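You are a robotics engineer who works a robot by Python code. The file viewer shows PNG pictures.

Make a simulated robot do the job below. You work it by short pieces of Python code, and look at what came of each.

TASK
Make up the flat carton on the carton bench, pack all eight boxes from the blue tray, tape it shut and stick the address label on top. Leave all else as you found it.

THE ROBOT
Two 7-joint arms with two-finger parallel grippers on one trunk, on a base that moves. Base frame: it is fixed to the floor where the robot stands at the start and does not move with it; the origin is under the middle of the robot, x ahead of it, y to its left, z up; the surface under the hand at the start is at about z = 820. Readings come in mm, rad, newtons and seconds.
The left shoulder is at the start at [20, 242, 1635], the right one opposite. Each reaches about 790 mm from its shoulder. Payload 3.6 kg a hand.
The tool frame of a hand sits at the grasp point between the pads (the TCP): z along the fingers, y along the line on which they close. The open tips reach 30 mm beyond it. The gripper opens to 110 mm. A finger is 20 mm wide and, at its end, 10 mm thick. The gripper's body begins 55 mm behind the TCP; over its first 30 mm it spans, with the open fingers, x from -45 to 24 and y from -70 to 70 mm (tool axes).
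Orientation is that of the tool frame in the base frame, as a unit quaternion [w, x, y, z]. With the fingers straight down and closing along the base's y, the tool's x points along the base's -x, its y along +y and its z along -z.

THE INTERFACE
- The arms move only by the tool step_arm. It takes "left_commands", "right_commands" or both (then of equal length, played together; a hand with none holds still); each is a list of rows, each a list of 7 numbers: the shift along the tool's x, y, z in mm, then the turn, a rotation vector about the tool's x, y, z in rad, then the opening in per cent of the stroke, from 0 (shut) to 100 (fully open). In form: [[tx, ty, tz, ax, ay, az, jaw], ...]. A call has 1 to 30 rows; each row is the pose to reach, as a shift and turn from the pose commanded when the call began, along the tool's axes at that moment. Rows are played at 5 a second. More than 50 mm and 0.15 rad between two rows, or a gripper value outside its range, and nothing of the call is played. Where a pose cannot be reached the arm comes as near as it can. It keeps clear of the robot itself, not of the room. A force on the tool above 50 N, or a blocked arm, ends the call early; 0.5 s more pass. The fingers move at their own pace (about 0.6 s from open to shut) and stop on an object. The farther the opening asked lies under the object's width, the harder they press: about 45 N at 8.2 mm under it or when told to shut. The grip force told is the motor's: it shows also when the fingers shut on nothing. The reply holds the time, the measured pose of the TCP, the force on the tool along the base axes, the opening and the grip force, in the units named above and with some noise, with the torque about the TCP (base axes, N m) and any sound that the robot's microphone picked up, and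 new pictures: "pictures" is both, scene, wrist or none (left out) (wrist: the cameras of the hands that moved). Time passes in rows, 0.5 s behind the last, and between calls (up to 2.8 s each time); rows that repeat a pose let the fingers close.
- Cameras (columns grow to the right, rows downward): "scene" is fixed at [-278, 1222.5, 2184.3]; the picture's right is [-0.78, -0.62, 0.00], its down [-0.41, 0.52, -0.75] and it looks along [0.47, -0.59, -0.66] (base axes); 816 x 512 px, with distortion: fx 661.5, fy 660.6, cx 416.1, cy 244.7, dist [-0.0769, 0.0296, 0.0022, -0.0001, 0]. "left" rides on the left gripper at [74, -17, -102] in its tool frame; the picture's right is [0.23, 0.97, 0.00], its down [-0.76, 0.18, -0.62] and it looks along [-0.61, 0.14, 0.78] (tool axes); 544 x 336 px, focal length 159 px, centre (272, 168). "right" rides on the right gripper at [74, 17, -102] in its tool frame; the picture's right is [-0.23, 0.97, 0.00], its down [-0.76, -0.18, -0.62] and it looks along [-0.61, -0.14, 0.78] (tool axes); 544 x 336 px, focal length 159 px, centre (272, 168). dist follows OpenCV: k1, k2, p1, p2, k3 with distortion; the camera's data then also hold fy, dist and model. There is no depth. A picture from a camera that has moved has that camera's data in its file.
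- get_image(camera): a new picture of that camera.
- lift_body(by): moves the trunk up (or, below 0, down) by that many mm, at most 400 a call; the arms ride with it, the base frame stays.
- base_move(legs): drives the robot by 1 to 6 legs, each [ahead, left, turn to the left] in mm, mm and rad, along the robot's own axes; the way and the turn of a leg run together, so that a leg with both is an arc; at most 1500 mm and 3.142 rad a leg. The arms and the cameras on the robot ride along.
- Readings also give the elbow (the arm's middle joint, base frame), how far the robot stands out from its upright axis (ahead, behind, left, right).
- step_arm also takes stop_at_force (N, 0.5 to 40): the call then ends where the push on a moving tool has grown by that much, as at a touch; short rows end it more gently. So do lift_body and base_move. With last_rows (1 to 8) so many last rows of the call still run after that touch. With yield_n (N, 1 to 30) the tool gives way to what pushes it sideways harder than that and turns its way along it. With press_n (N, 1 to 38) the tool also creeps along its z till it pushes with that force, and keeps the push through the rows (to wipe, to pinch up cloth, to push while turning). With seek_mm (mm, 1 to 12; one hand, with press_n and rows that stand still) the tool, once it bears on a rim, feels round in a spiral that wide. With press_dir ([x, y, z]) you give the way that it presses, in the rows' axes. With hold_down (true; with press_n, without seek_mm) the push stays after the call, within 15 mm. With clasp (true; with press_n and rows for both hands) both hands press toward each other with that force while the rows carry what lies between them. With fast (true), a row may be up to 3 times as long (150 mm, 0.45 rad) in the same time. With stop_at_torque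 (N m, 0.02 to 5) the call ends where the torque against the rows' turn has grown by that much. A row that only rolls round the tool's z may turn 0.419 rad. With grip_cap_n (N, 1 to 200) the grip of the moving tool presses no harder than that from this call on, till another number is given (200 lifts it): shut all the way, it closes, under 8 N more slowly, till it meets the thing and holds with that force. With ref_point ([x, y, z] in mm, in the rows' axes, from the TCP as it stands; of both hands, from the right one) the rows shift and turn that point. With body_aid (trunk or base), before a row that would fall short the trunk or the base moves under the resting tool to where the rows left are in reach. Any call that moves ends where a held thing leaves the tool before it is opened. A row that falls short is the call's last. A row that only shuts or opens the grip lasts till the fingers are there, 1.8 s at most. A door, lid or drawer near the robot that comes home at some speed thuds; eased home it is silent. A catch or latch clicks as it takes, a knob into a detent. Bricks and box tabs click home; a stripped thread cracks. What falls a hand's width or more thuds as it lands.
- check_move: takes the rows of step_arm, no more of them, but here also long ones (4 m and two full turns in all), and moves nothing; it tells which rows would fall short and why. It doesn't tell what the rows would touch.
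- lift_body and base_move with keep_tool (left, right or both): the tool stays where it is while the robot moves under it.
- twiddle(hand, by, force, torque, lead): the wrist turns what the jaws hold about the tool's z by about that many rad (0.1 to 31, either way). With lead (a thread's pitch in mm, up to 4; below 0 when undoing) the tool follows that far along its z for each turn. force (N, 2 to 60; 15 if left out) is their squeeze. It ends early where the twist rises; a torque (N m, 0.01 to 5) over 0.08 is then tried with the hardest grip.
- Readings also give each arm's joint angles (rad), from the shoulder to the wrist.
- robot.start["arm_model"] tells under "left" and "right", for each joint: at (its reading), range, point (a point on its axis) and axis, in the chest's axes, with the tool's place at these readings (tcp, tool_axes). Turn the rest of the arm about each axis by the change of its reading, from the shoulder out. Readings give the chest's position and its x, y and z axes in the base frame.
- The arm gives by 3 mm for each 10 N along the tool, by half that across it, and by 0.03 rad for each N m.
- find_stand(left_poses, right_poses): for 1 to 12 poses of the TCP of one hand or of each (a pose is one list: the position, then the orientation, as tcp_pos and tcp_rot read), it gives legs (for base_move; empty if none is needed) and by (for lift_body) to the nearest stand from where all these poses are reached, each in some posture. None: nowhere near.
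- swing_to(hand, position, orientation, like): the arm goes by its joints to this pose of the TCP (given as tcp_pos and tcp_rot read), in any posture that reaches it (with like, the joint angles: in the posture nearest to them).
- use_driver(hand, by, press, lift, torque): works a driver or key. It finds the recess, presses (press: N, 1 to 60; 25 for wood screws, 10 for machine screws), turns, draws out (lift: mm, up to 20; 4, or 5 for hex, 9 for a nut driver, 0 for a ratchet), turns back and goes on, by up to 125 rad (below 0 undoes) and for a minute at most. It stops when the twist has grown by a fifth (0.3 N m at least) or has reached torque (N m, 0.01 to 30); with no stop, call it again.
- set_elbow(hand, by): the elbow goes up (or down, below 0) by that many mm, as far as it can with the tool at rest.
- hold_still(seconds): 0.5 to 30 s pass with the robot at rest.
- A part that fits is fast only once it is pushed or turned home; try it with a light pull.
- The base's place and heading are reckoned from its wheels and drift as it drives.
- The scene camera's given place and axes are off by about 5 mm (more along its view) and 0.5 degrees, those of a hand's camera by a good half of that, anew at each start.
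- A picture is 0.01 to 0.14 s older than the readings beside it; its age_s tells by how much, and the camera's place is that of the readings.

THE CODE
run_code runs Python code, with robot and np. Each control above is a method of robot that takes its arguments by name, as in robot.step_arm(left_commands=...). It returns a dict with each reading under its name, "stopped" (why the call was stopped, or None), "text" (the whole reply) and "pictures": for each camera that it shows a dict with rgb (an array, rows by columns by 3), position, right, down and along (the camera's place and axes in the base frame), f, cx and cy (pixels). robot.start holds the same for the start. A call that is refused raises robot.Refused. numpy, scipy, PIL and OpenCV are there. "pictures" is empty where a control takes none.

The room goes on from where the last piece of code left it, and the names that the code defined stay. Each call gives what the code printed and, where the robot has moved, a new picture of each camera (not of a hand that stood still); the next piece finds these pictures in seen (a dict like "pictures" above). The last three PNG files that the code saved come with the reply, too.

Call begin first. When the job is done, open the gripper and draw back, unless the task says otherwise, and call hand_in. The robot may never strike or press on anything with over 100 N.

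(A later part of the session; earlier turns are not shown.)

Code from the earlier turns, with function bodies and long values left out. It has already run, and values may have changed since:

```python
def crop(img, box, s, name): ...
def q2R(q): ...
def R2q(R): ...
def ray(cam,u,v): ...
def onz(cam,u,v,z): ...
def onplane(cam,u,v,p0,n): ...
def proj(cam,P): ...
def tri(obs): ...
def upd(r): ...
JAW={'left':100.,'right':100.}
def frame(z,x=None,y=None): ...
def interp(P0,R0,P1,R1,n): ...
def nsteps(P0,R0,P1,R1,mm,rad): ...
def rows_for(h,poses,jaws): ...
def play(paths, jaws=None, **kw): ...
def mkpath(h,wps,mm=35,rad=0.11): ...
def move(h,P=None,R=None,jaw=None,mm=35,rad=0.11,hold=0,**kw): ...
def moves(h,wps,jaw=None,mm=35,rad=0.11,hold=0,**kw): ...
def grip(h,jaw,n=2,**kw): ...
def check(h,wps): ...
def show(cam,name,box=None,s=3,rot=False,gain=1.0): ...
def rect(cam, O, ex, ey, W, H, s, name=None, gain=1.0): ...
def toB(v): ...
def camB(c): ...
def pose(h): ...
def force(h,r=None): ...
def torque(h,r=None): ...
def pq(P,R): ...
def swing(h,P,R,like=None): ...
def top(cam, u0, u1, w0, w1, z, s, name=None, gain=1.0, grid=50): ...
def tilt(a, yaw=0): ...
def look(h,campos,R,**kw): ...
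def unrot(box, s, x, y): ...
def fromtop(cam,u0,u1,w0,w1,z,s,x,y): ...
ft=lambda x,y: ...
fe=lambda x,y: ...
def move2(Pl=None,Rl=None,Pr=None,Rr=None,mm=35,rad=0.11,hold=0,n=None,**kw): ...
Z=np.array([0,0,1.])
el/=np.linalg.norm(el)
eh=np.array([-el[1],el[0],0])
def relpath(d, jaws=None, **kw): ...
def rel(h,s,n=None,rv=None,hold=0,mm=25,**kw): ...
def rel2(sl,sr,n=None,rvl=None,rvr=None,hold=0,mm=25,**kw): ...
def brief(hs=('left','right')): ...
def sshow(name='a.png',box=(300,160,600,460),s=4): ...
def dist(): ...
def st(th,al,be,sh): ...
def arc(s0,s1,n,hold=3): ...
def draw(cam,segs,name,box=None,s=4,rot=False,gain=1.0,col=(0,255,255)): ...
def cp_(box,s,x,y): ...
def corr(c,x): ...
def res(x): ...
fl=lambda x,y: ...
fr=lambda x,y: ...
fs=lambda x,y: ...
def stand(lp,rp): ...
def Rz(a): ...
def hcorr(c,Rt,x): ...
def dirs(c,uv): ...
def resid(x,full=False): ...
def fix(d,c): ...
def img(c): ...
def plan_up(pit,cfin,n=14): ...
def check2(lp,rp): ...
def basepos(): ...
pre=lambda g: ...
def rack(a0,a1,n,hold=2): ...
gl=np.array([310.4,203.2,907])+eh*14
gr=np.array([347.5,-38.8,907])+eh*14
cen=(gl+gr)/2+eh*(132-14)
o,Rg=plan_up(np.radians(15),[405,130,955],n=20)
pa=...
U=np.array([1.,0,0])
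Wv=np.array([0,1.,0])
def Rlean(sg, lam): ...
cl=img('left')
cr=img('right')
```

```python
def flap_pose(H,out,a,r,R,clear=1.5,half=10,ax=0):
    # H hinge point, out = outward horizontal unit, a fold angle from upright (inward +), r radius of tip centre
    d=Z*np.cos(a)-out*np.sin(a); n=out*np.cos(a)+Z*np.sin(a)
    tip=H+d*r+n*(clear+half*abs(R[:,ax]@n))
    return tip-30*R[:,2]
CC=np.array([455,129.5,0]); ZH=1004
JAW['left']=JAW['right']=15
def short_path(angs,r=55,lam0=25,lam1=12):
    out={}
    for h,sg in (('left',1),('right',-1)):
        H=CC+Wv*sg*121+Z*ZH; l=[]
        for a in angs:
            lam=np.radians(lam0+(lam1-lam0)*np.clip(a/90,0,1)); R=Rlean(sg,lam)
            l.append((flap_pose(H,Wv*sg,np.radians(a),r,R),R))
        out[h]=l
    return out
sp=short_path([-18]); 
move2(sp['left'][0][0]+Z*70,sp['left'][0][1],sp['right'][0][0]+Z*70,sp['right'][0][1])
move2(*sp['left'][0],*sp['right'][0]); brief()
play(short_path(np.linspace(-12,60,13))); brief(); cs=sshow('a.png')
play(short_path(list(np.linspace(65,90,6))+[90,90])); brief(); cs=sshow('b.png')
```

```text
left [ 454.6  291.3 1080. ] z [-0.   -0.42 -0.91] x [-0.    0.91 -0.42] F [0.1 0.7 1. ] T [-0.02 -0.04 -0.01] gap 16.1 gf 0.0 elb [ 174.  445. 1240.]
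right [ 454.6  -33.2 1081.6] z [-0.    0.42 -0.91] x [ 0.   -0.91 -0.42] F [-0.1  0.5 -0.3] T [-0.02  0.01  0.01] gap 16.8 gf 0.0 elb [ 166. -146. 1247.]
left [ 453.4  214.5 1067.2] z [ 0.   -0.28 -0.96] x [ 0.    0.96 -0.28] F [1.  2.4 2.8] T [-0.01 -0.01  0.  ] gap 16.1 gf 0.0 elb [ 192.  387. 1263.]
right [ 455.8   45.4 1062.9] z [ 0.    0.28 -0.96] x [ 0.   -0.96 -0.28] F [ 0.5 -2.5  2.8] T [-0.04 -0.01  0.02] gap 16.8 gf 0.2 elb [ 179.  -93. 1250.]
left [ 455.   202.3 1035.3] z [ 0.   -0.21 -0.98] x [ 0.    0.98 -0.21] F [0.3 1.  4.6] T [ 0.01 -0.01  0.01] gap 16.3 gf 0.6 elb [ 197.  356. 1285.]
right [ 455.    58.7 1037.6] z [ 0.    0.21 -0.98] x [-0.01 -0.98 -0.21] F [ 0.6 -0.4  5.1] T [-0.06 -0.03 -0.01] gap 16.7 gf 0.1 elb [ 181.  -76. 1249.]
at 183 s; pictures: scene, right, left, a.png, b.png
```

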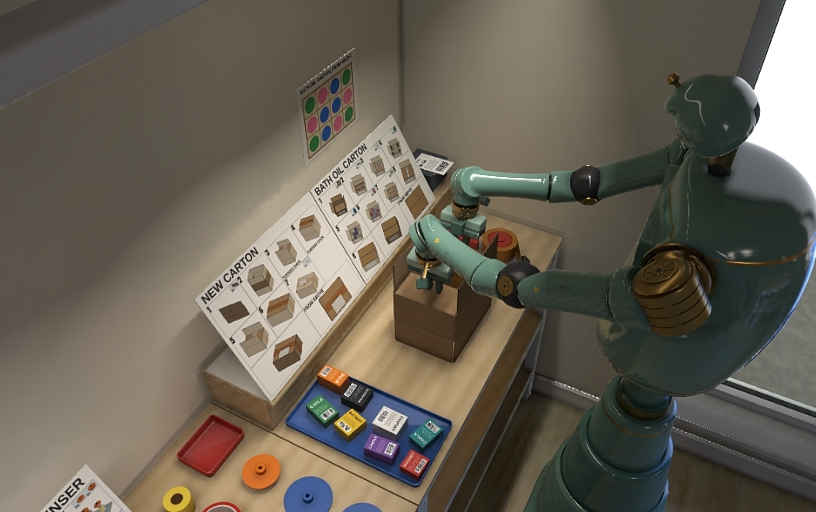

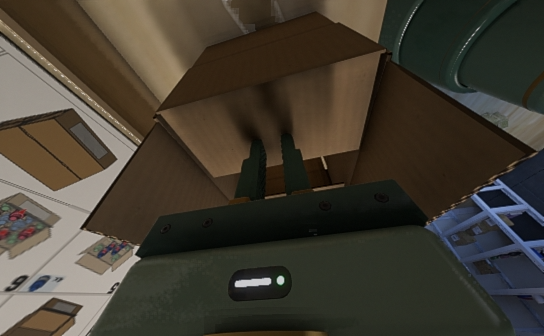

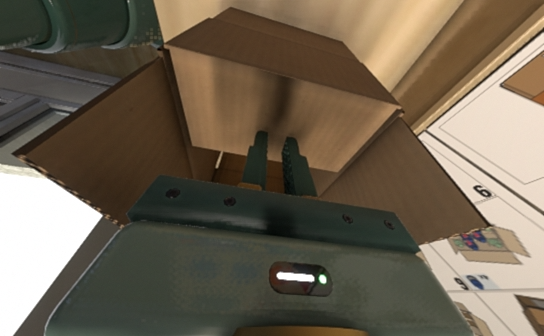

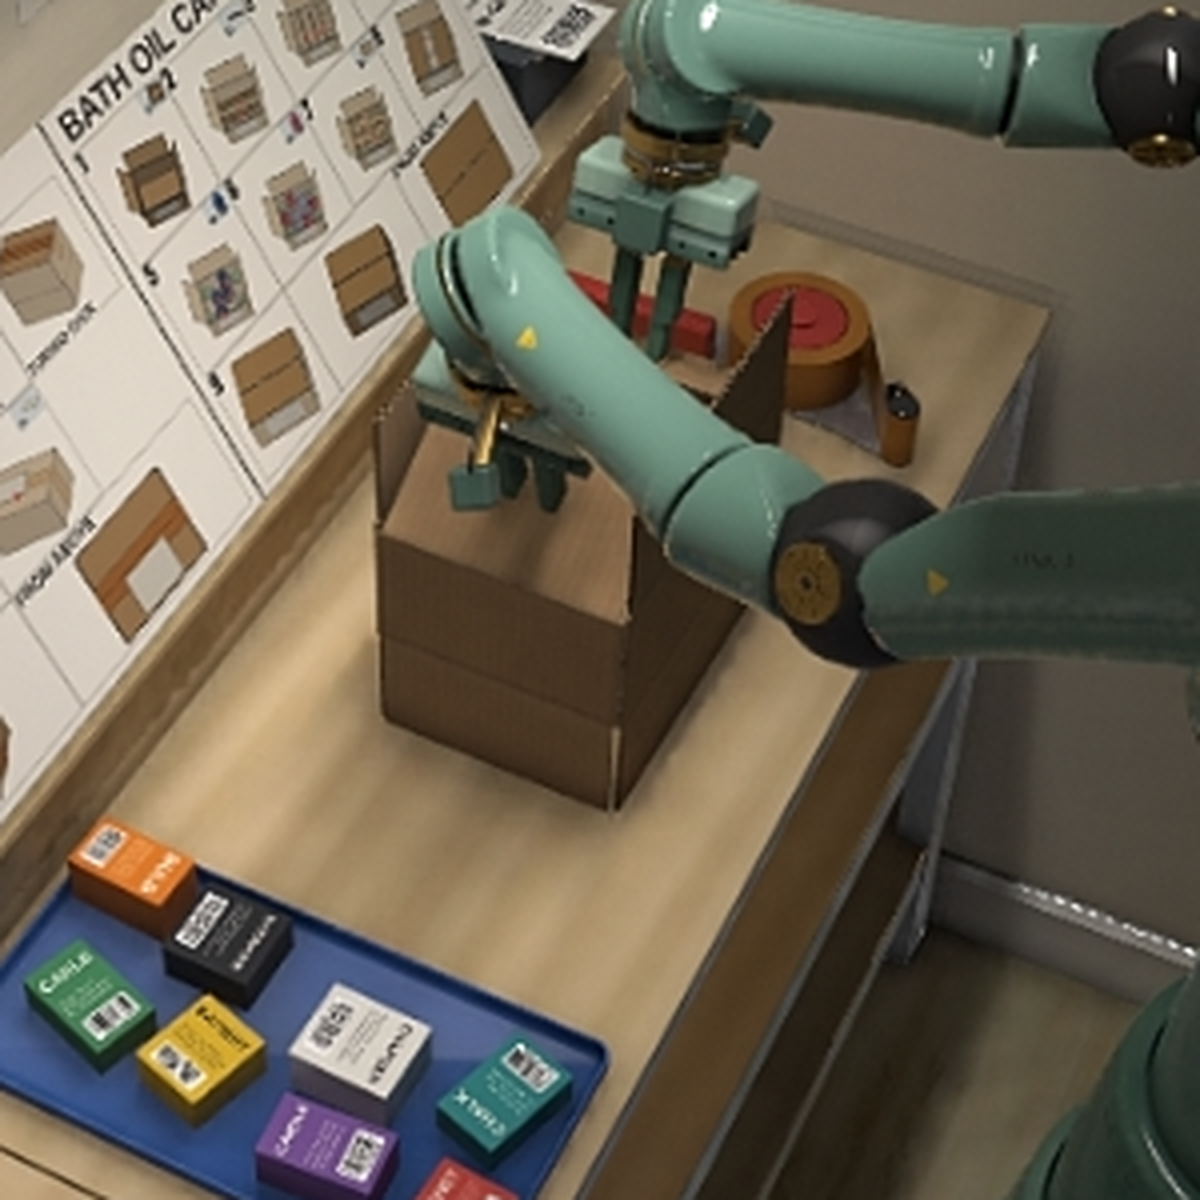

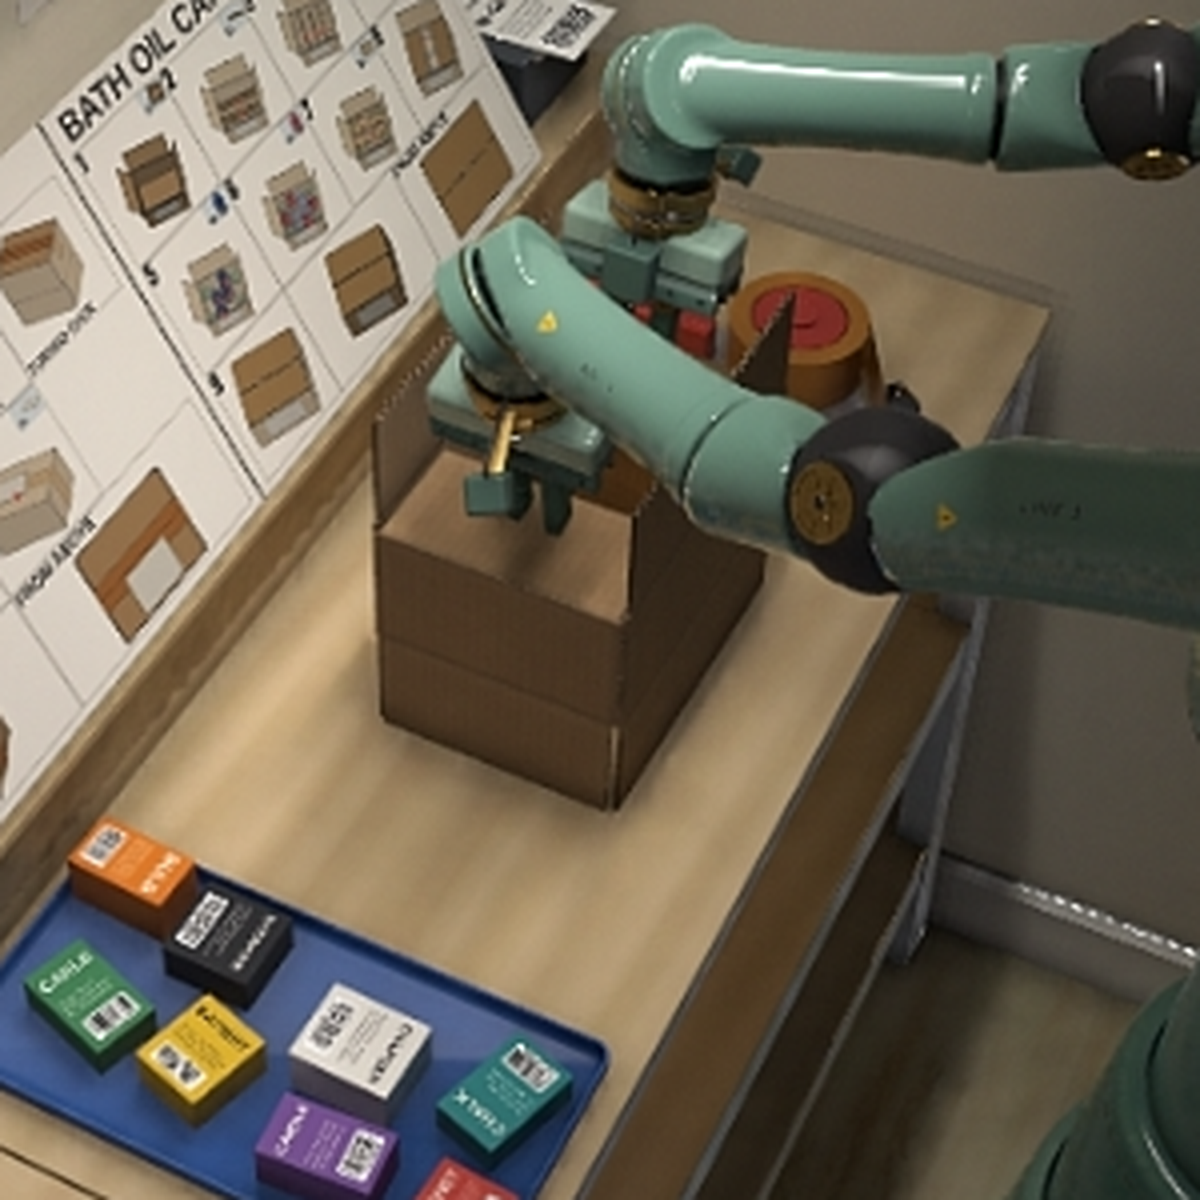

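```python
for a in (98,106,114):
    play(short_path([a-4,a,a,a],lam1=10)); print(a,force('left'),force('right'),pose('left')[0],pose('right')[0])
    if max(force('left')[2],force('right')[2])>9: break
upd(robot.hold_still(seconds=1.5)); print(force('left'),force('right'))
play(short_path(list(np.linspace(a-6,50,8)),lam1=10))
move2([455,270,1130],Rlean(1,0.1),[455,-10,1130],Rlean(-1,0.1),hold=1)
cl=img('left');cr=img('right'); cs=sshow('c.png')
def flapsegs(H,out,ax,half,angs,ln=83.5):
    s=[]
    for a in np.radians(angs):
        d=Z*np.cos(a)-out*np.sin(a); s+=[(H+ax*half,H+ax*half+d*ln),(H-ax*half,H-ax*half+d*ln)]
    return s
draw(cl,flapsegs(CC+Wv*121+Z*ZH,Wv,U,82,[50,70,90]),'a.png',(100,0,444,200),4,rot=True,gain=1.3)
draw(cr,flapsegs(CC-Wv*121+Z*ZH,-Wv,U,82,[50,70,90]),'b.png',(100,0,444,200),4,rot=True,gain=1.3)
```

```text
98 [ 0.829 -0.462  3.6  ] [-1.333 -0.053  4.1  ] [ 455.781  199.747 1029.9  ] [ 455.632   57.495 1030.3  ]
106 [0.284 0.964 4.2  ] [-0.003 -1.628  4.6  ] [ 455.89   198.709 1024.5  ] [ 454.081   59.518 1024.9  ]
114 [-0.082 -1.511  3.3  ] [-0.605  1.641  3.8  ] [ 456.111  202.026 1017.2  ] [ 456.214   56.265 1017.9  ]
[ 0.271 -3.41   2.7  ] [-1.012  1.107  3.8  ]
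at 191 s; pictures: scene, right, left, c.png, a.png, b.png
```

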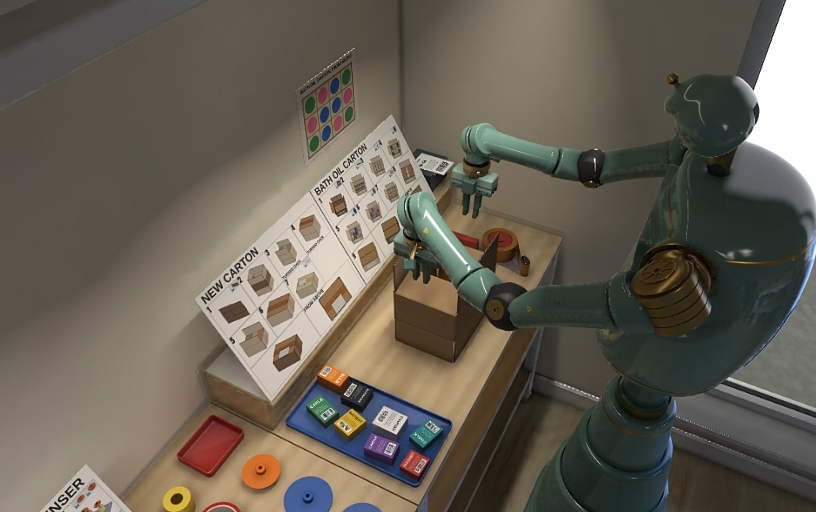

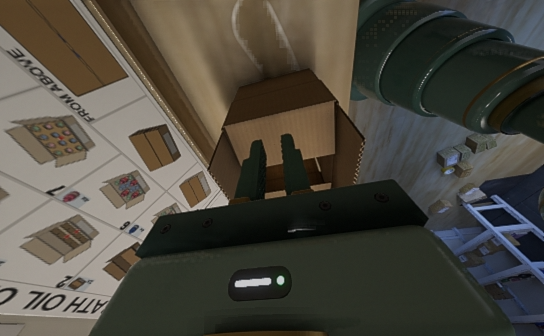

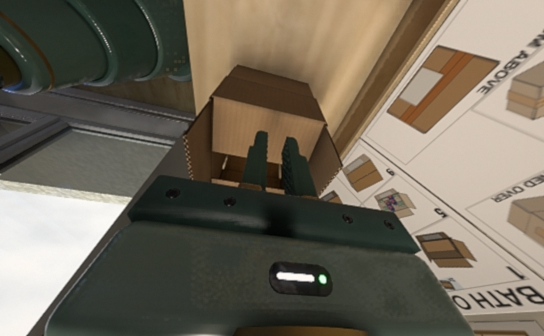

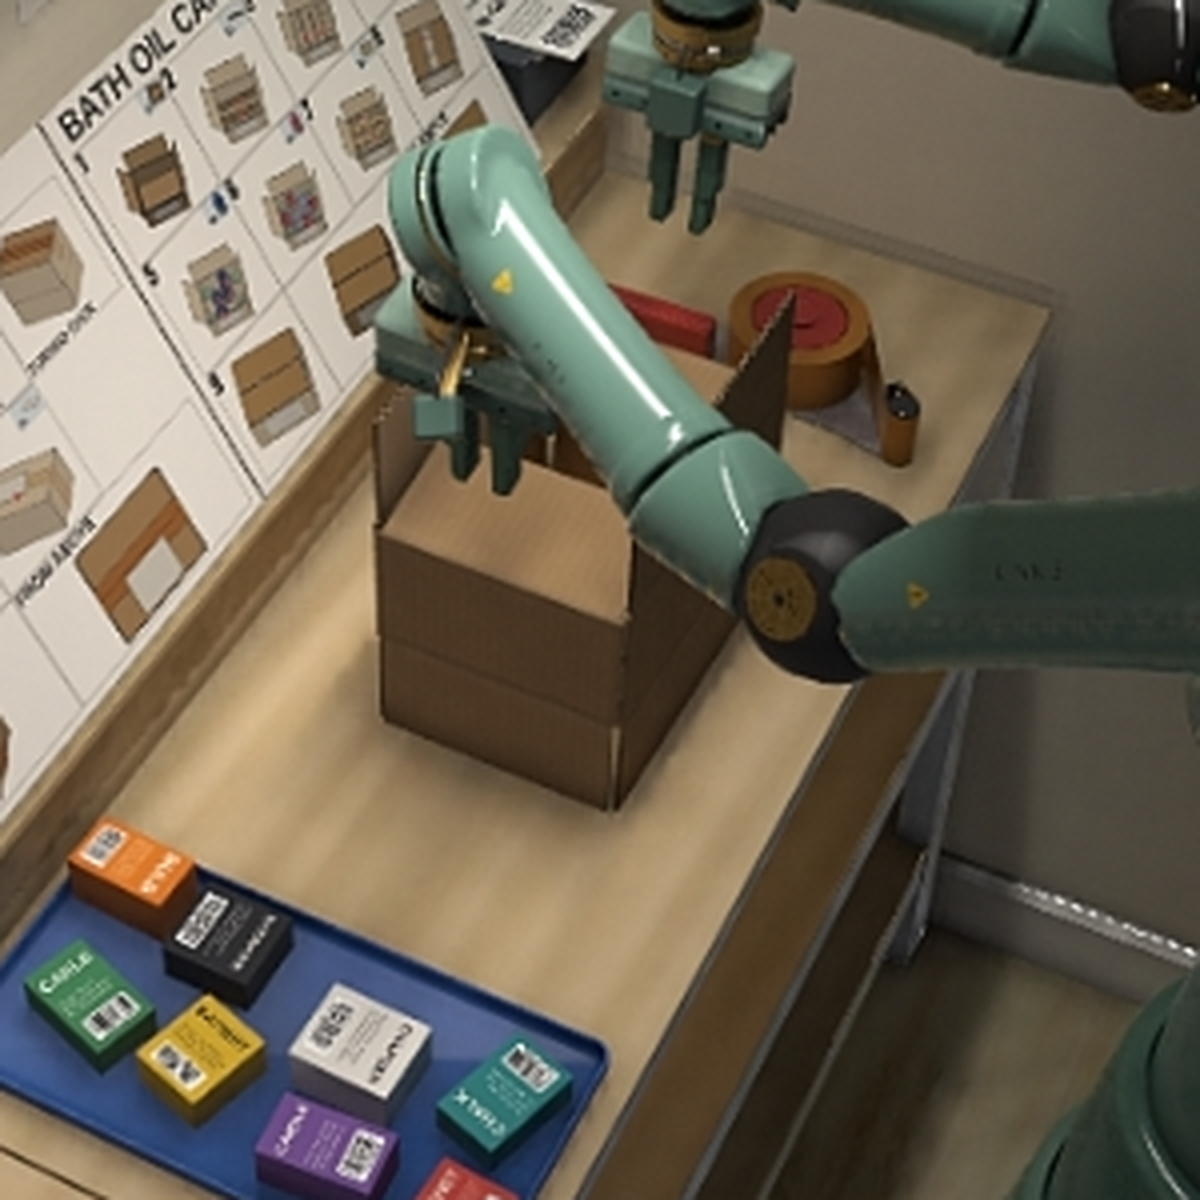

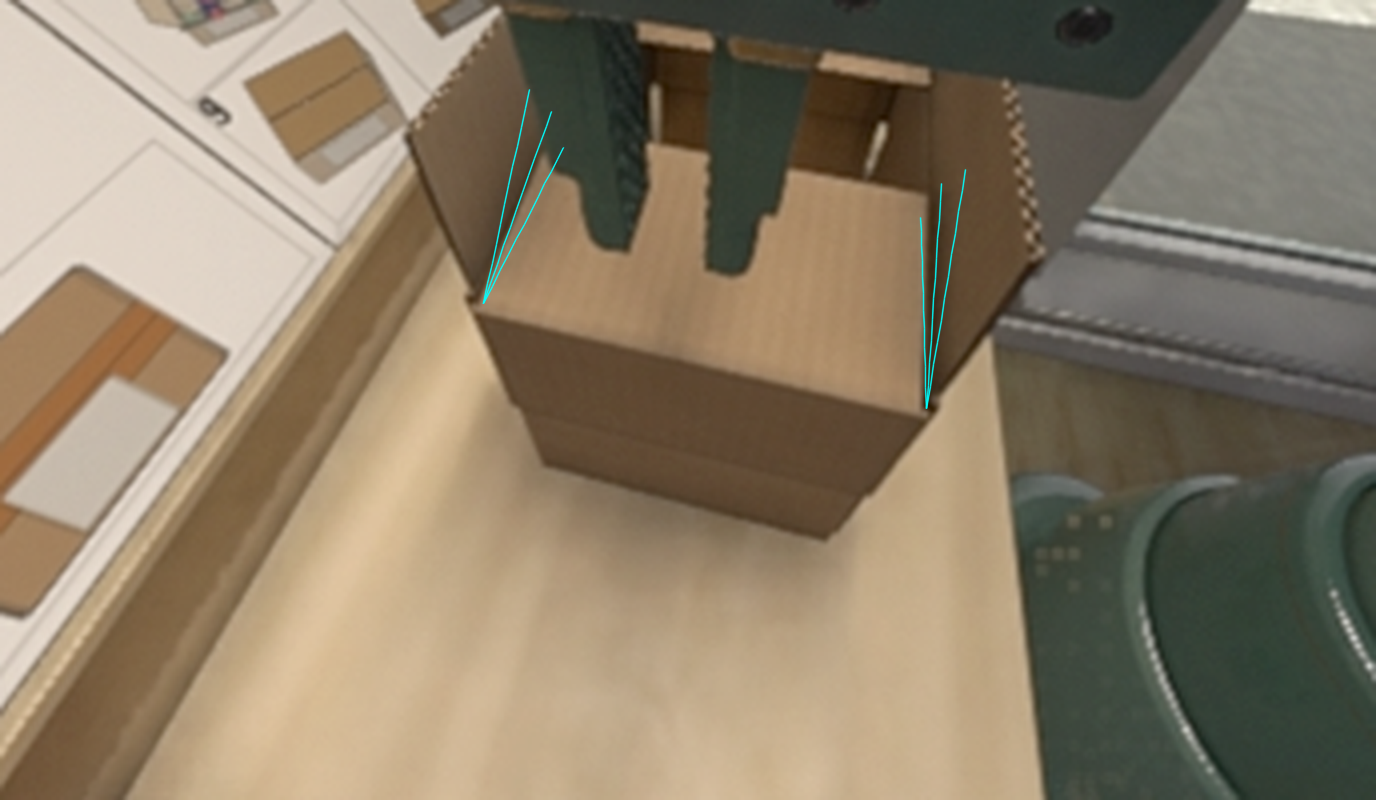

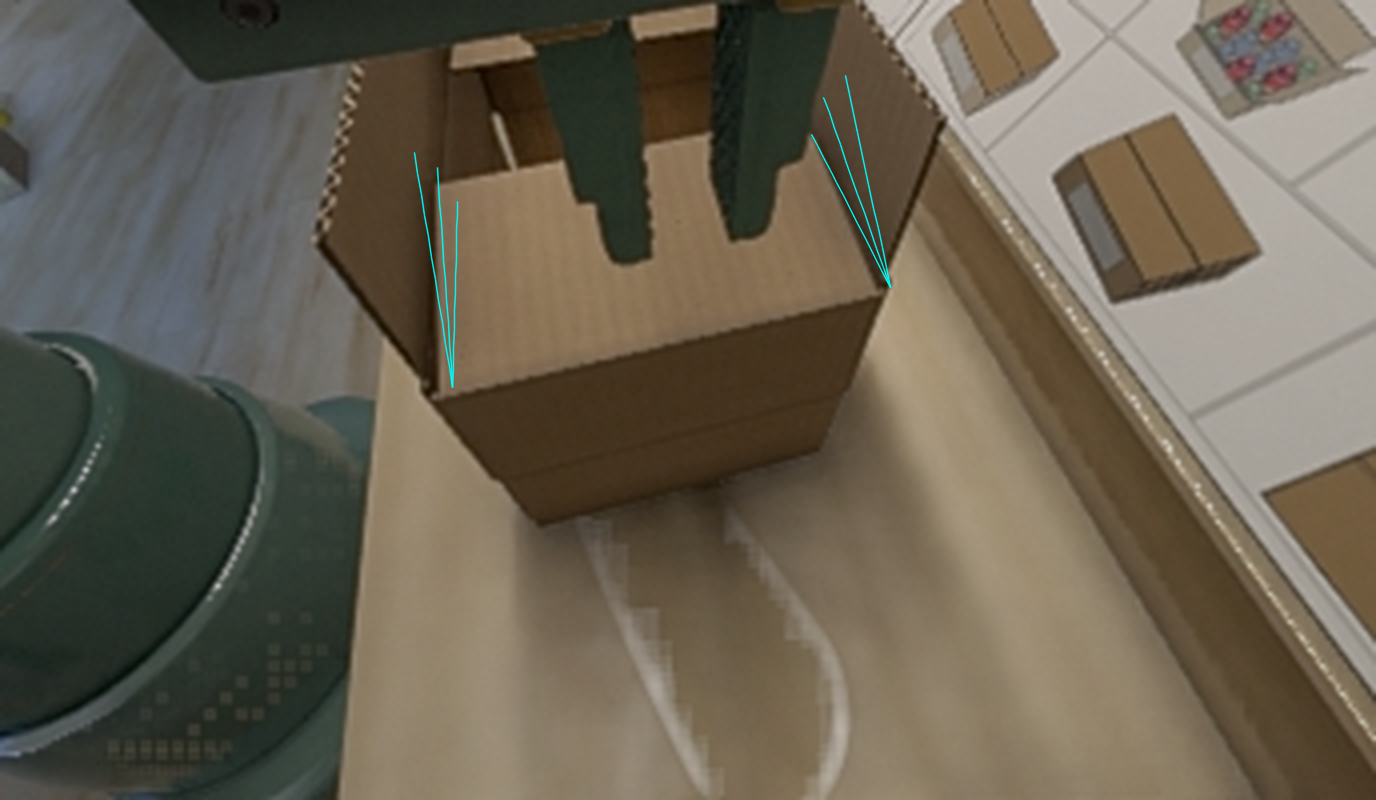

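```python
sp=short_path([60],lam1=10)
move2(*sp['left'][0],*sp['right'][0])
play(short_path(list(np.linspace(68,122,10))+[122]*5,lam1=10)); brief()
play(short_path(list(np.linspace(116,60,8)),lam1=10))
move2([455,230,1150],Rlean(1,0.5),[455,30,1150],Rlean(-1,0.5),hold=1)
def flap_pose2(H,out,a,r,R,gap=0,clear=1.5):
    d=Z*np.cos(a)-out*np.sin(a); n=out*np.cos(a)+Z*np.sin(a)
    return H+d*r+n*(clear+10*abs(R[:,0]@n)+(10+gap/2)*abs(R[:,1]@n))-30*R[:,2]
def long_path(angs,r=60,lam=42,dw=8):
    out={}
    for h,sg in (('left',1),('right',-1)):
        H=CC+U*sg*86+Z*(ZH+3.5)+Wv*sg*dw; R=Rlean(sg,np.radians(lam))
        out[h]=[(flap_pose2(H,U*sg,np.radians(a),r,R,gap=2),R) for a in angs]
    return out
CC=np.array([454,129.5,0])
lp=long_path([-22]+list(np.linspace(-12,88,14)))
pre={h:[(lp[h][0][0]+Z*70,lp[h][0][1])] for h in lp}
print(check2(pre['left']+lp['left'],pre['right']+lp['right']))
```

```text
left [ 452.6  208.5 1013.4] z [ 0.   -0.17 -0.99] x [ 0.    0.99 -0.17] F [ 0.5 -0.2  3.6] T [0.04 0.02 0.02] gap 16.0 gf 0.0 elb [ 199.  343. 1287.]
right [ 454.7   56.3 1013.2] z [ 0.    0.18 -0.98] x [ 0.   -0.98 -0.18] F [0.4 1.2 4. ] T [ 0.03 -0.01  0.03] gap 16.4 gf 0.0 elb [ 180.  -67. 1250.]
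left hand would fall short: row 1, 2, 3, 4, 5, 6, 7, 8, 9, 10, 11, 12, 13, 14, 15, 16 (row 1: the arm is stretched; short by 76.0 mm and 0.122 rad; the last pose is in reach with the trunk moved by -150.0 mm; with body_aid the robot looks for a place from which the rows are in reach)
at 199 s; pictures: scene, right, left
```

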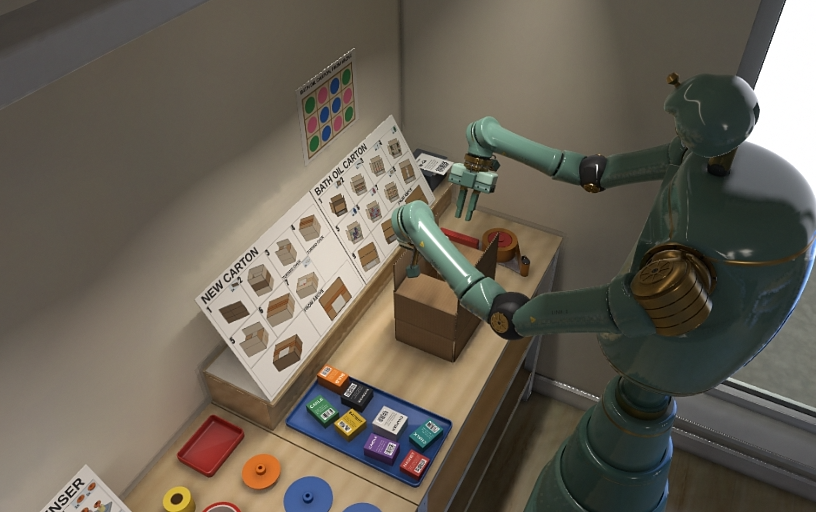

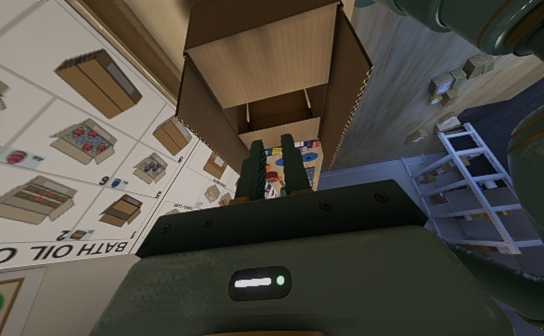

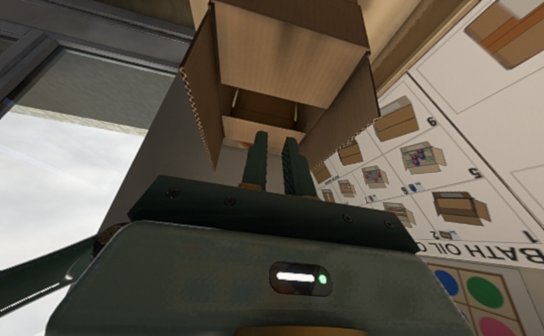

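```python
upd(robot.base_move(legs=[[75,0,0]])); print(basepos())
upd(robot.lift_body(by=-10)) if False else None
JAW['left']=JAW['right']=2
print(check2(pre['left']+lp['left'],pre['right']+lp['right']))
cl=img('left');cr=img('right')
def boxsegs(c,yaw,z0,z1,L=245,W=174):
    ex_=Rz(yaw)@Wv; ey_=Rz(yaw)@U; c=np.array([c[0],c[1],0.]); s=[]
    cs_=[c+ex_*L/2*a+ey_*W/2*b for a,b in ((1,1),(1,-1),(-1,-1),(-1,1))]
    for i in range(4):
        s+=[(cs_[i]+Z*z0,cs_[(i+1)%4]+Z*z0),(cs_[i]+Z*z1,cs_[(i+1)%4]+Z*z1),(cs_[i]+Z*z0,cs_[i]+Z*z1)]
    return s
draw(cl,boxsegs(CC,0,1007,1091),'a.png',(100,0,444,200),4,rot=True,gain=1.3)
draw(cr,boxsegs(CC,0,1007,1091),'b.png',(150,0,494,200),4,rot=True,gain=1.3)
```

```text
(array([-17.8, 184.3]), 0.0, array([  -9.,  178., 1437.]))
left hand would fall short: row 2, 3 (row 2: the arm is stretched; short by 59.0 mm and 0.0 rad; another posture of the arm reaches the last pose; with body_aid the robot looks for a place from which the rows are in reach)
at 200 s; pictures: scene, right, left, a.png, b.png
```

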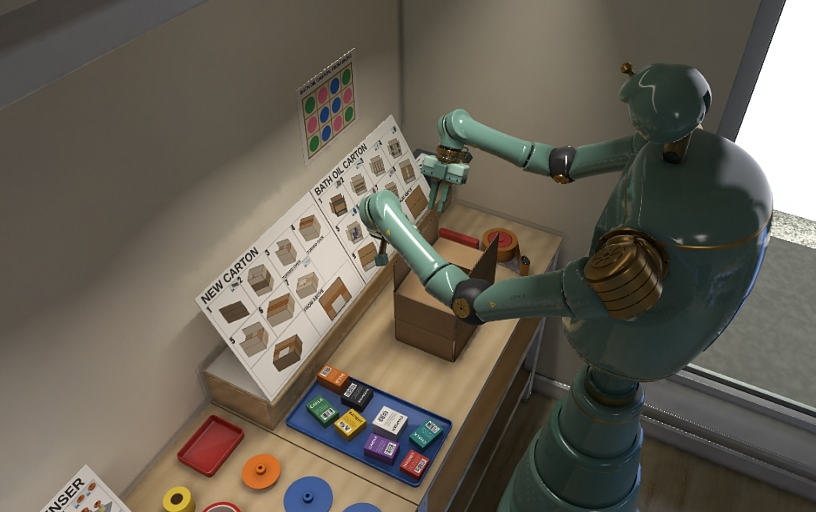

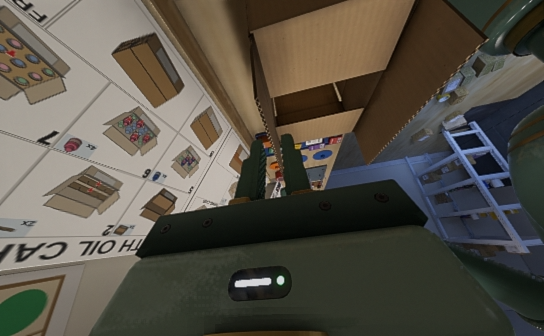

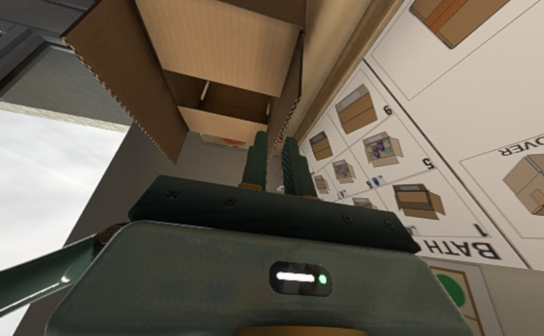

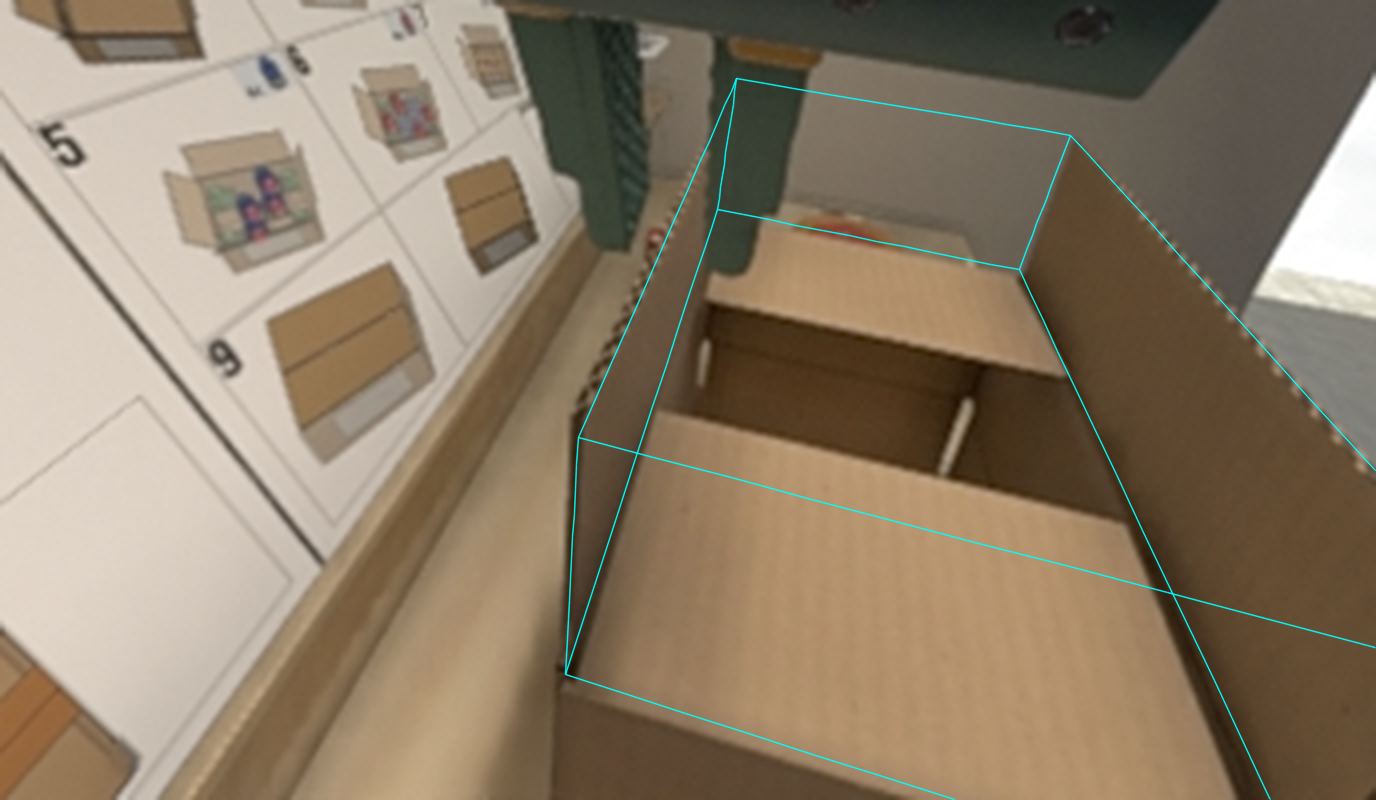

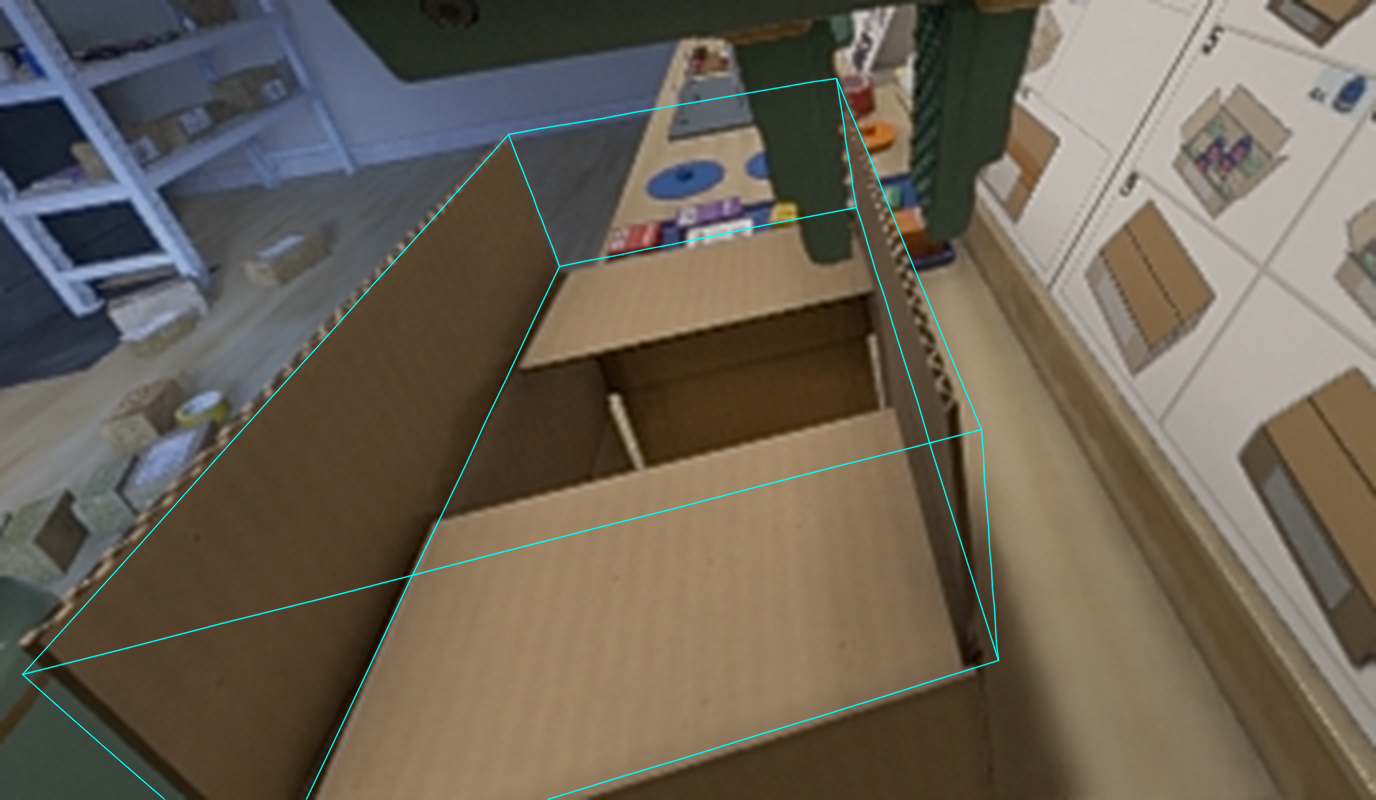

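```python
upd(robot.lift_body(by=-45,keep_tool='both'))
lp=long_path([-14]+list(np.linspace(-6,88,15)))
pre={h:[(lp[h][0][0]+Z*60,lp[h][0][1])] for h in lp}
t=check2(pre['left']+lp['left'],pre['right']+lp['right']); print(t)
if 'every' in t:
    move2(*pre['left'][0],*pre['right'][0]); move2(*lp['left'][0],*lp['right'][0],mm=20); brief()
    play({h:lp[h][1:9] for h in lp}); brief(); cs=sshow('a.png')
```

```text
every row is in reach
left [ 569.   158.2 1083.7] z [-0.   -0.67 -0.74] x [ 0.01  0.74 -0.67] F [-0.3  1.   1.3] T [0.02 0.02 0.01] gap 4.1 gf 0.0 elb [ 293.  361. 1263.]
right [ 336.8  101.4 1083.2] z [ 0.    0.67 -0.74] x [-0.   -0.74 -0.67] F [-0.2 -0.2  0.6] T [ 0.03 -0.05  0.01] gap 1.9 gf 0.0 elb [ 104. -149. 1105.]
left [ 512.4  156.9 1085.3] z [ 0.01 -0.66 -0.75] x [ 0.    0.75 -0.66] F [7.  2.  0.2] T [ 0.09 -0.2   0.05] gap 2.2 gf 0.0 elb [ 243.  387. 1183.]
right [ 396.5  103.2 1084.7] z [-0.02  0.67 -0.75] x [-0.   -0.75 -0.67] F [-6.7 -2.8 -0.2] T [-0.04  0.21  0.04] gap 1.6 gf 0.1 elb [ 155. -137. 1122.]
at 207 s; pictures: scene, right, left, a.png
```

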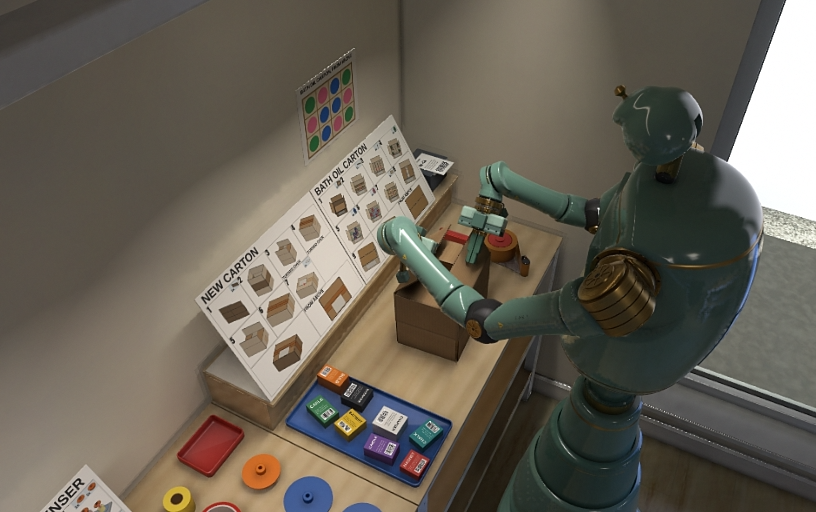

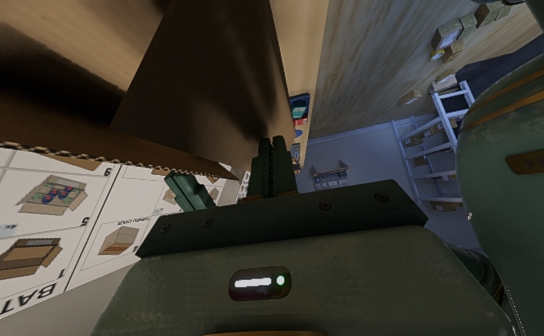

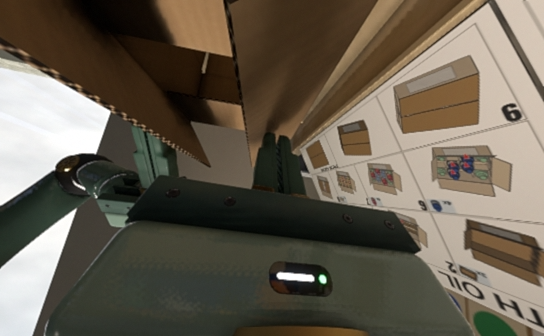

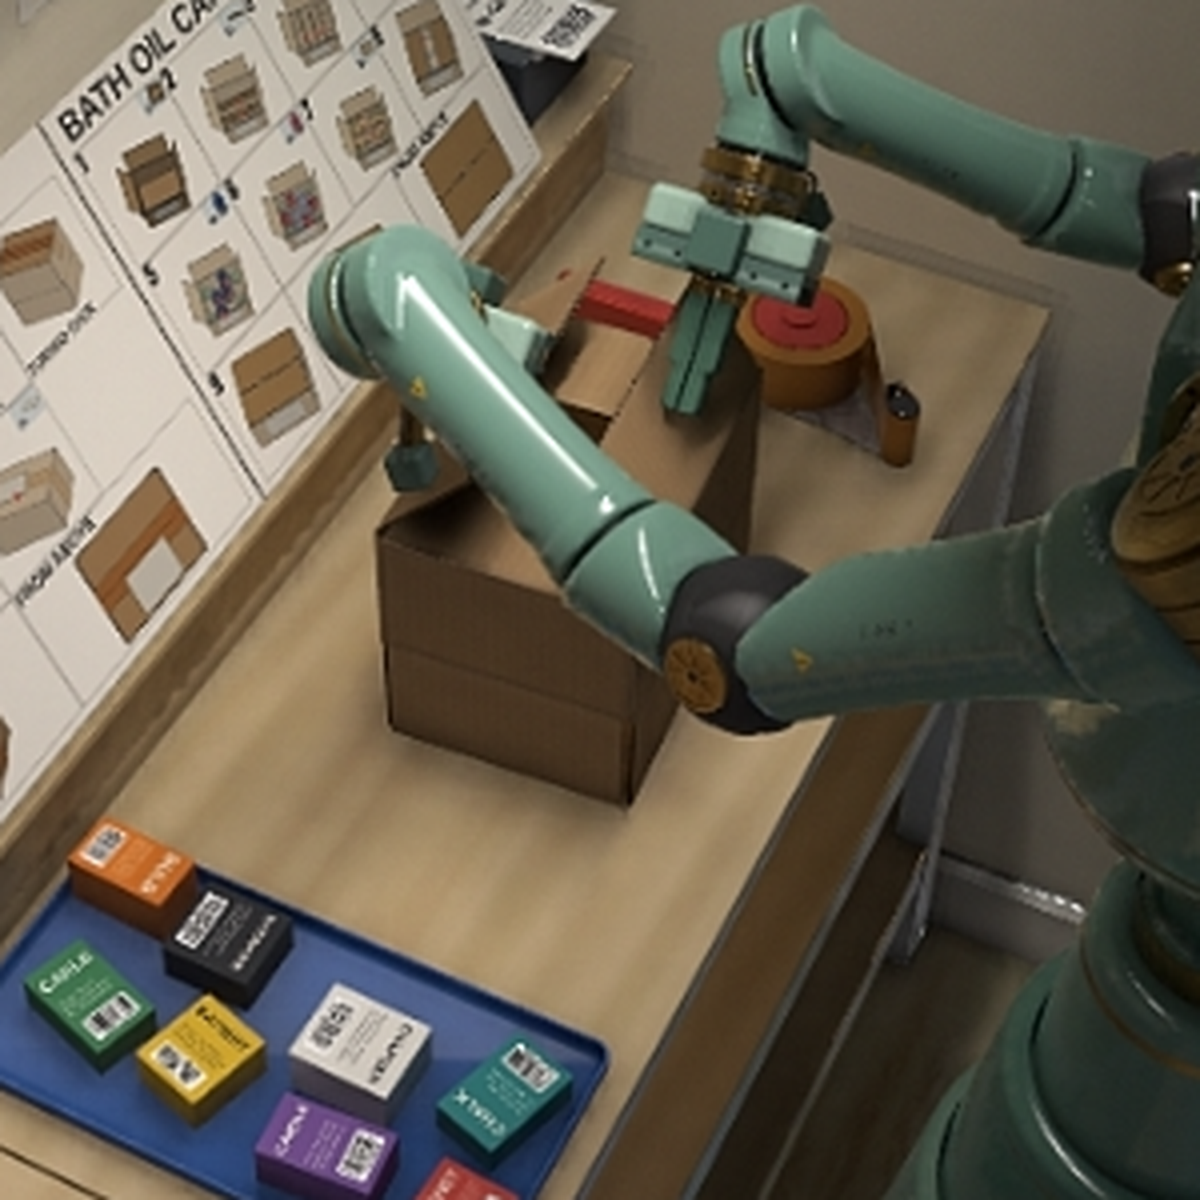

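```python
a=onz(cs,*cp_((300,160),4,377,532),1007); b=onz(cs,*cp_((300,160),4,390,728),820); c=onz(cs,*cp_((300,160),4,629,807),820)
print(a,b,c, np.degrees(np.arctan2((b-c)[1],(b-c)[0])))
cl=img('left');cr=img('right')
yaw=np.radians(8)
sg_=boxsegs(CC,yaw,820,1007)
draw(cs,sg_,'a.png',(360,210,540,370),6)
draw(cl,sg_,'b.png',(0,0,444,200),3,rot=True,gain=1.5)
draw(cr,sg_,'c.png',(0,0,444,200),3,rot=True,gain=1.8)
```

```text
[ 538.351  257.22  1007.   ] [533.311 255.237 820.   ] [363.064 240.857 820.   ] 4.828210984575902
at 207 s; pictures: a.png, b.png, c.png
```

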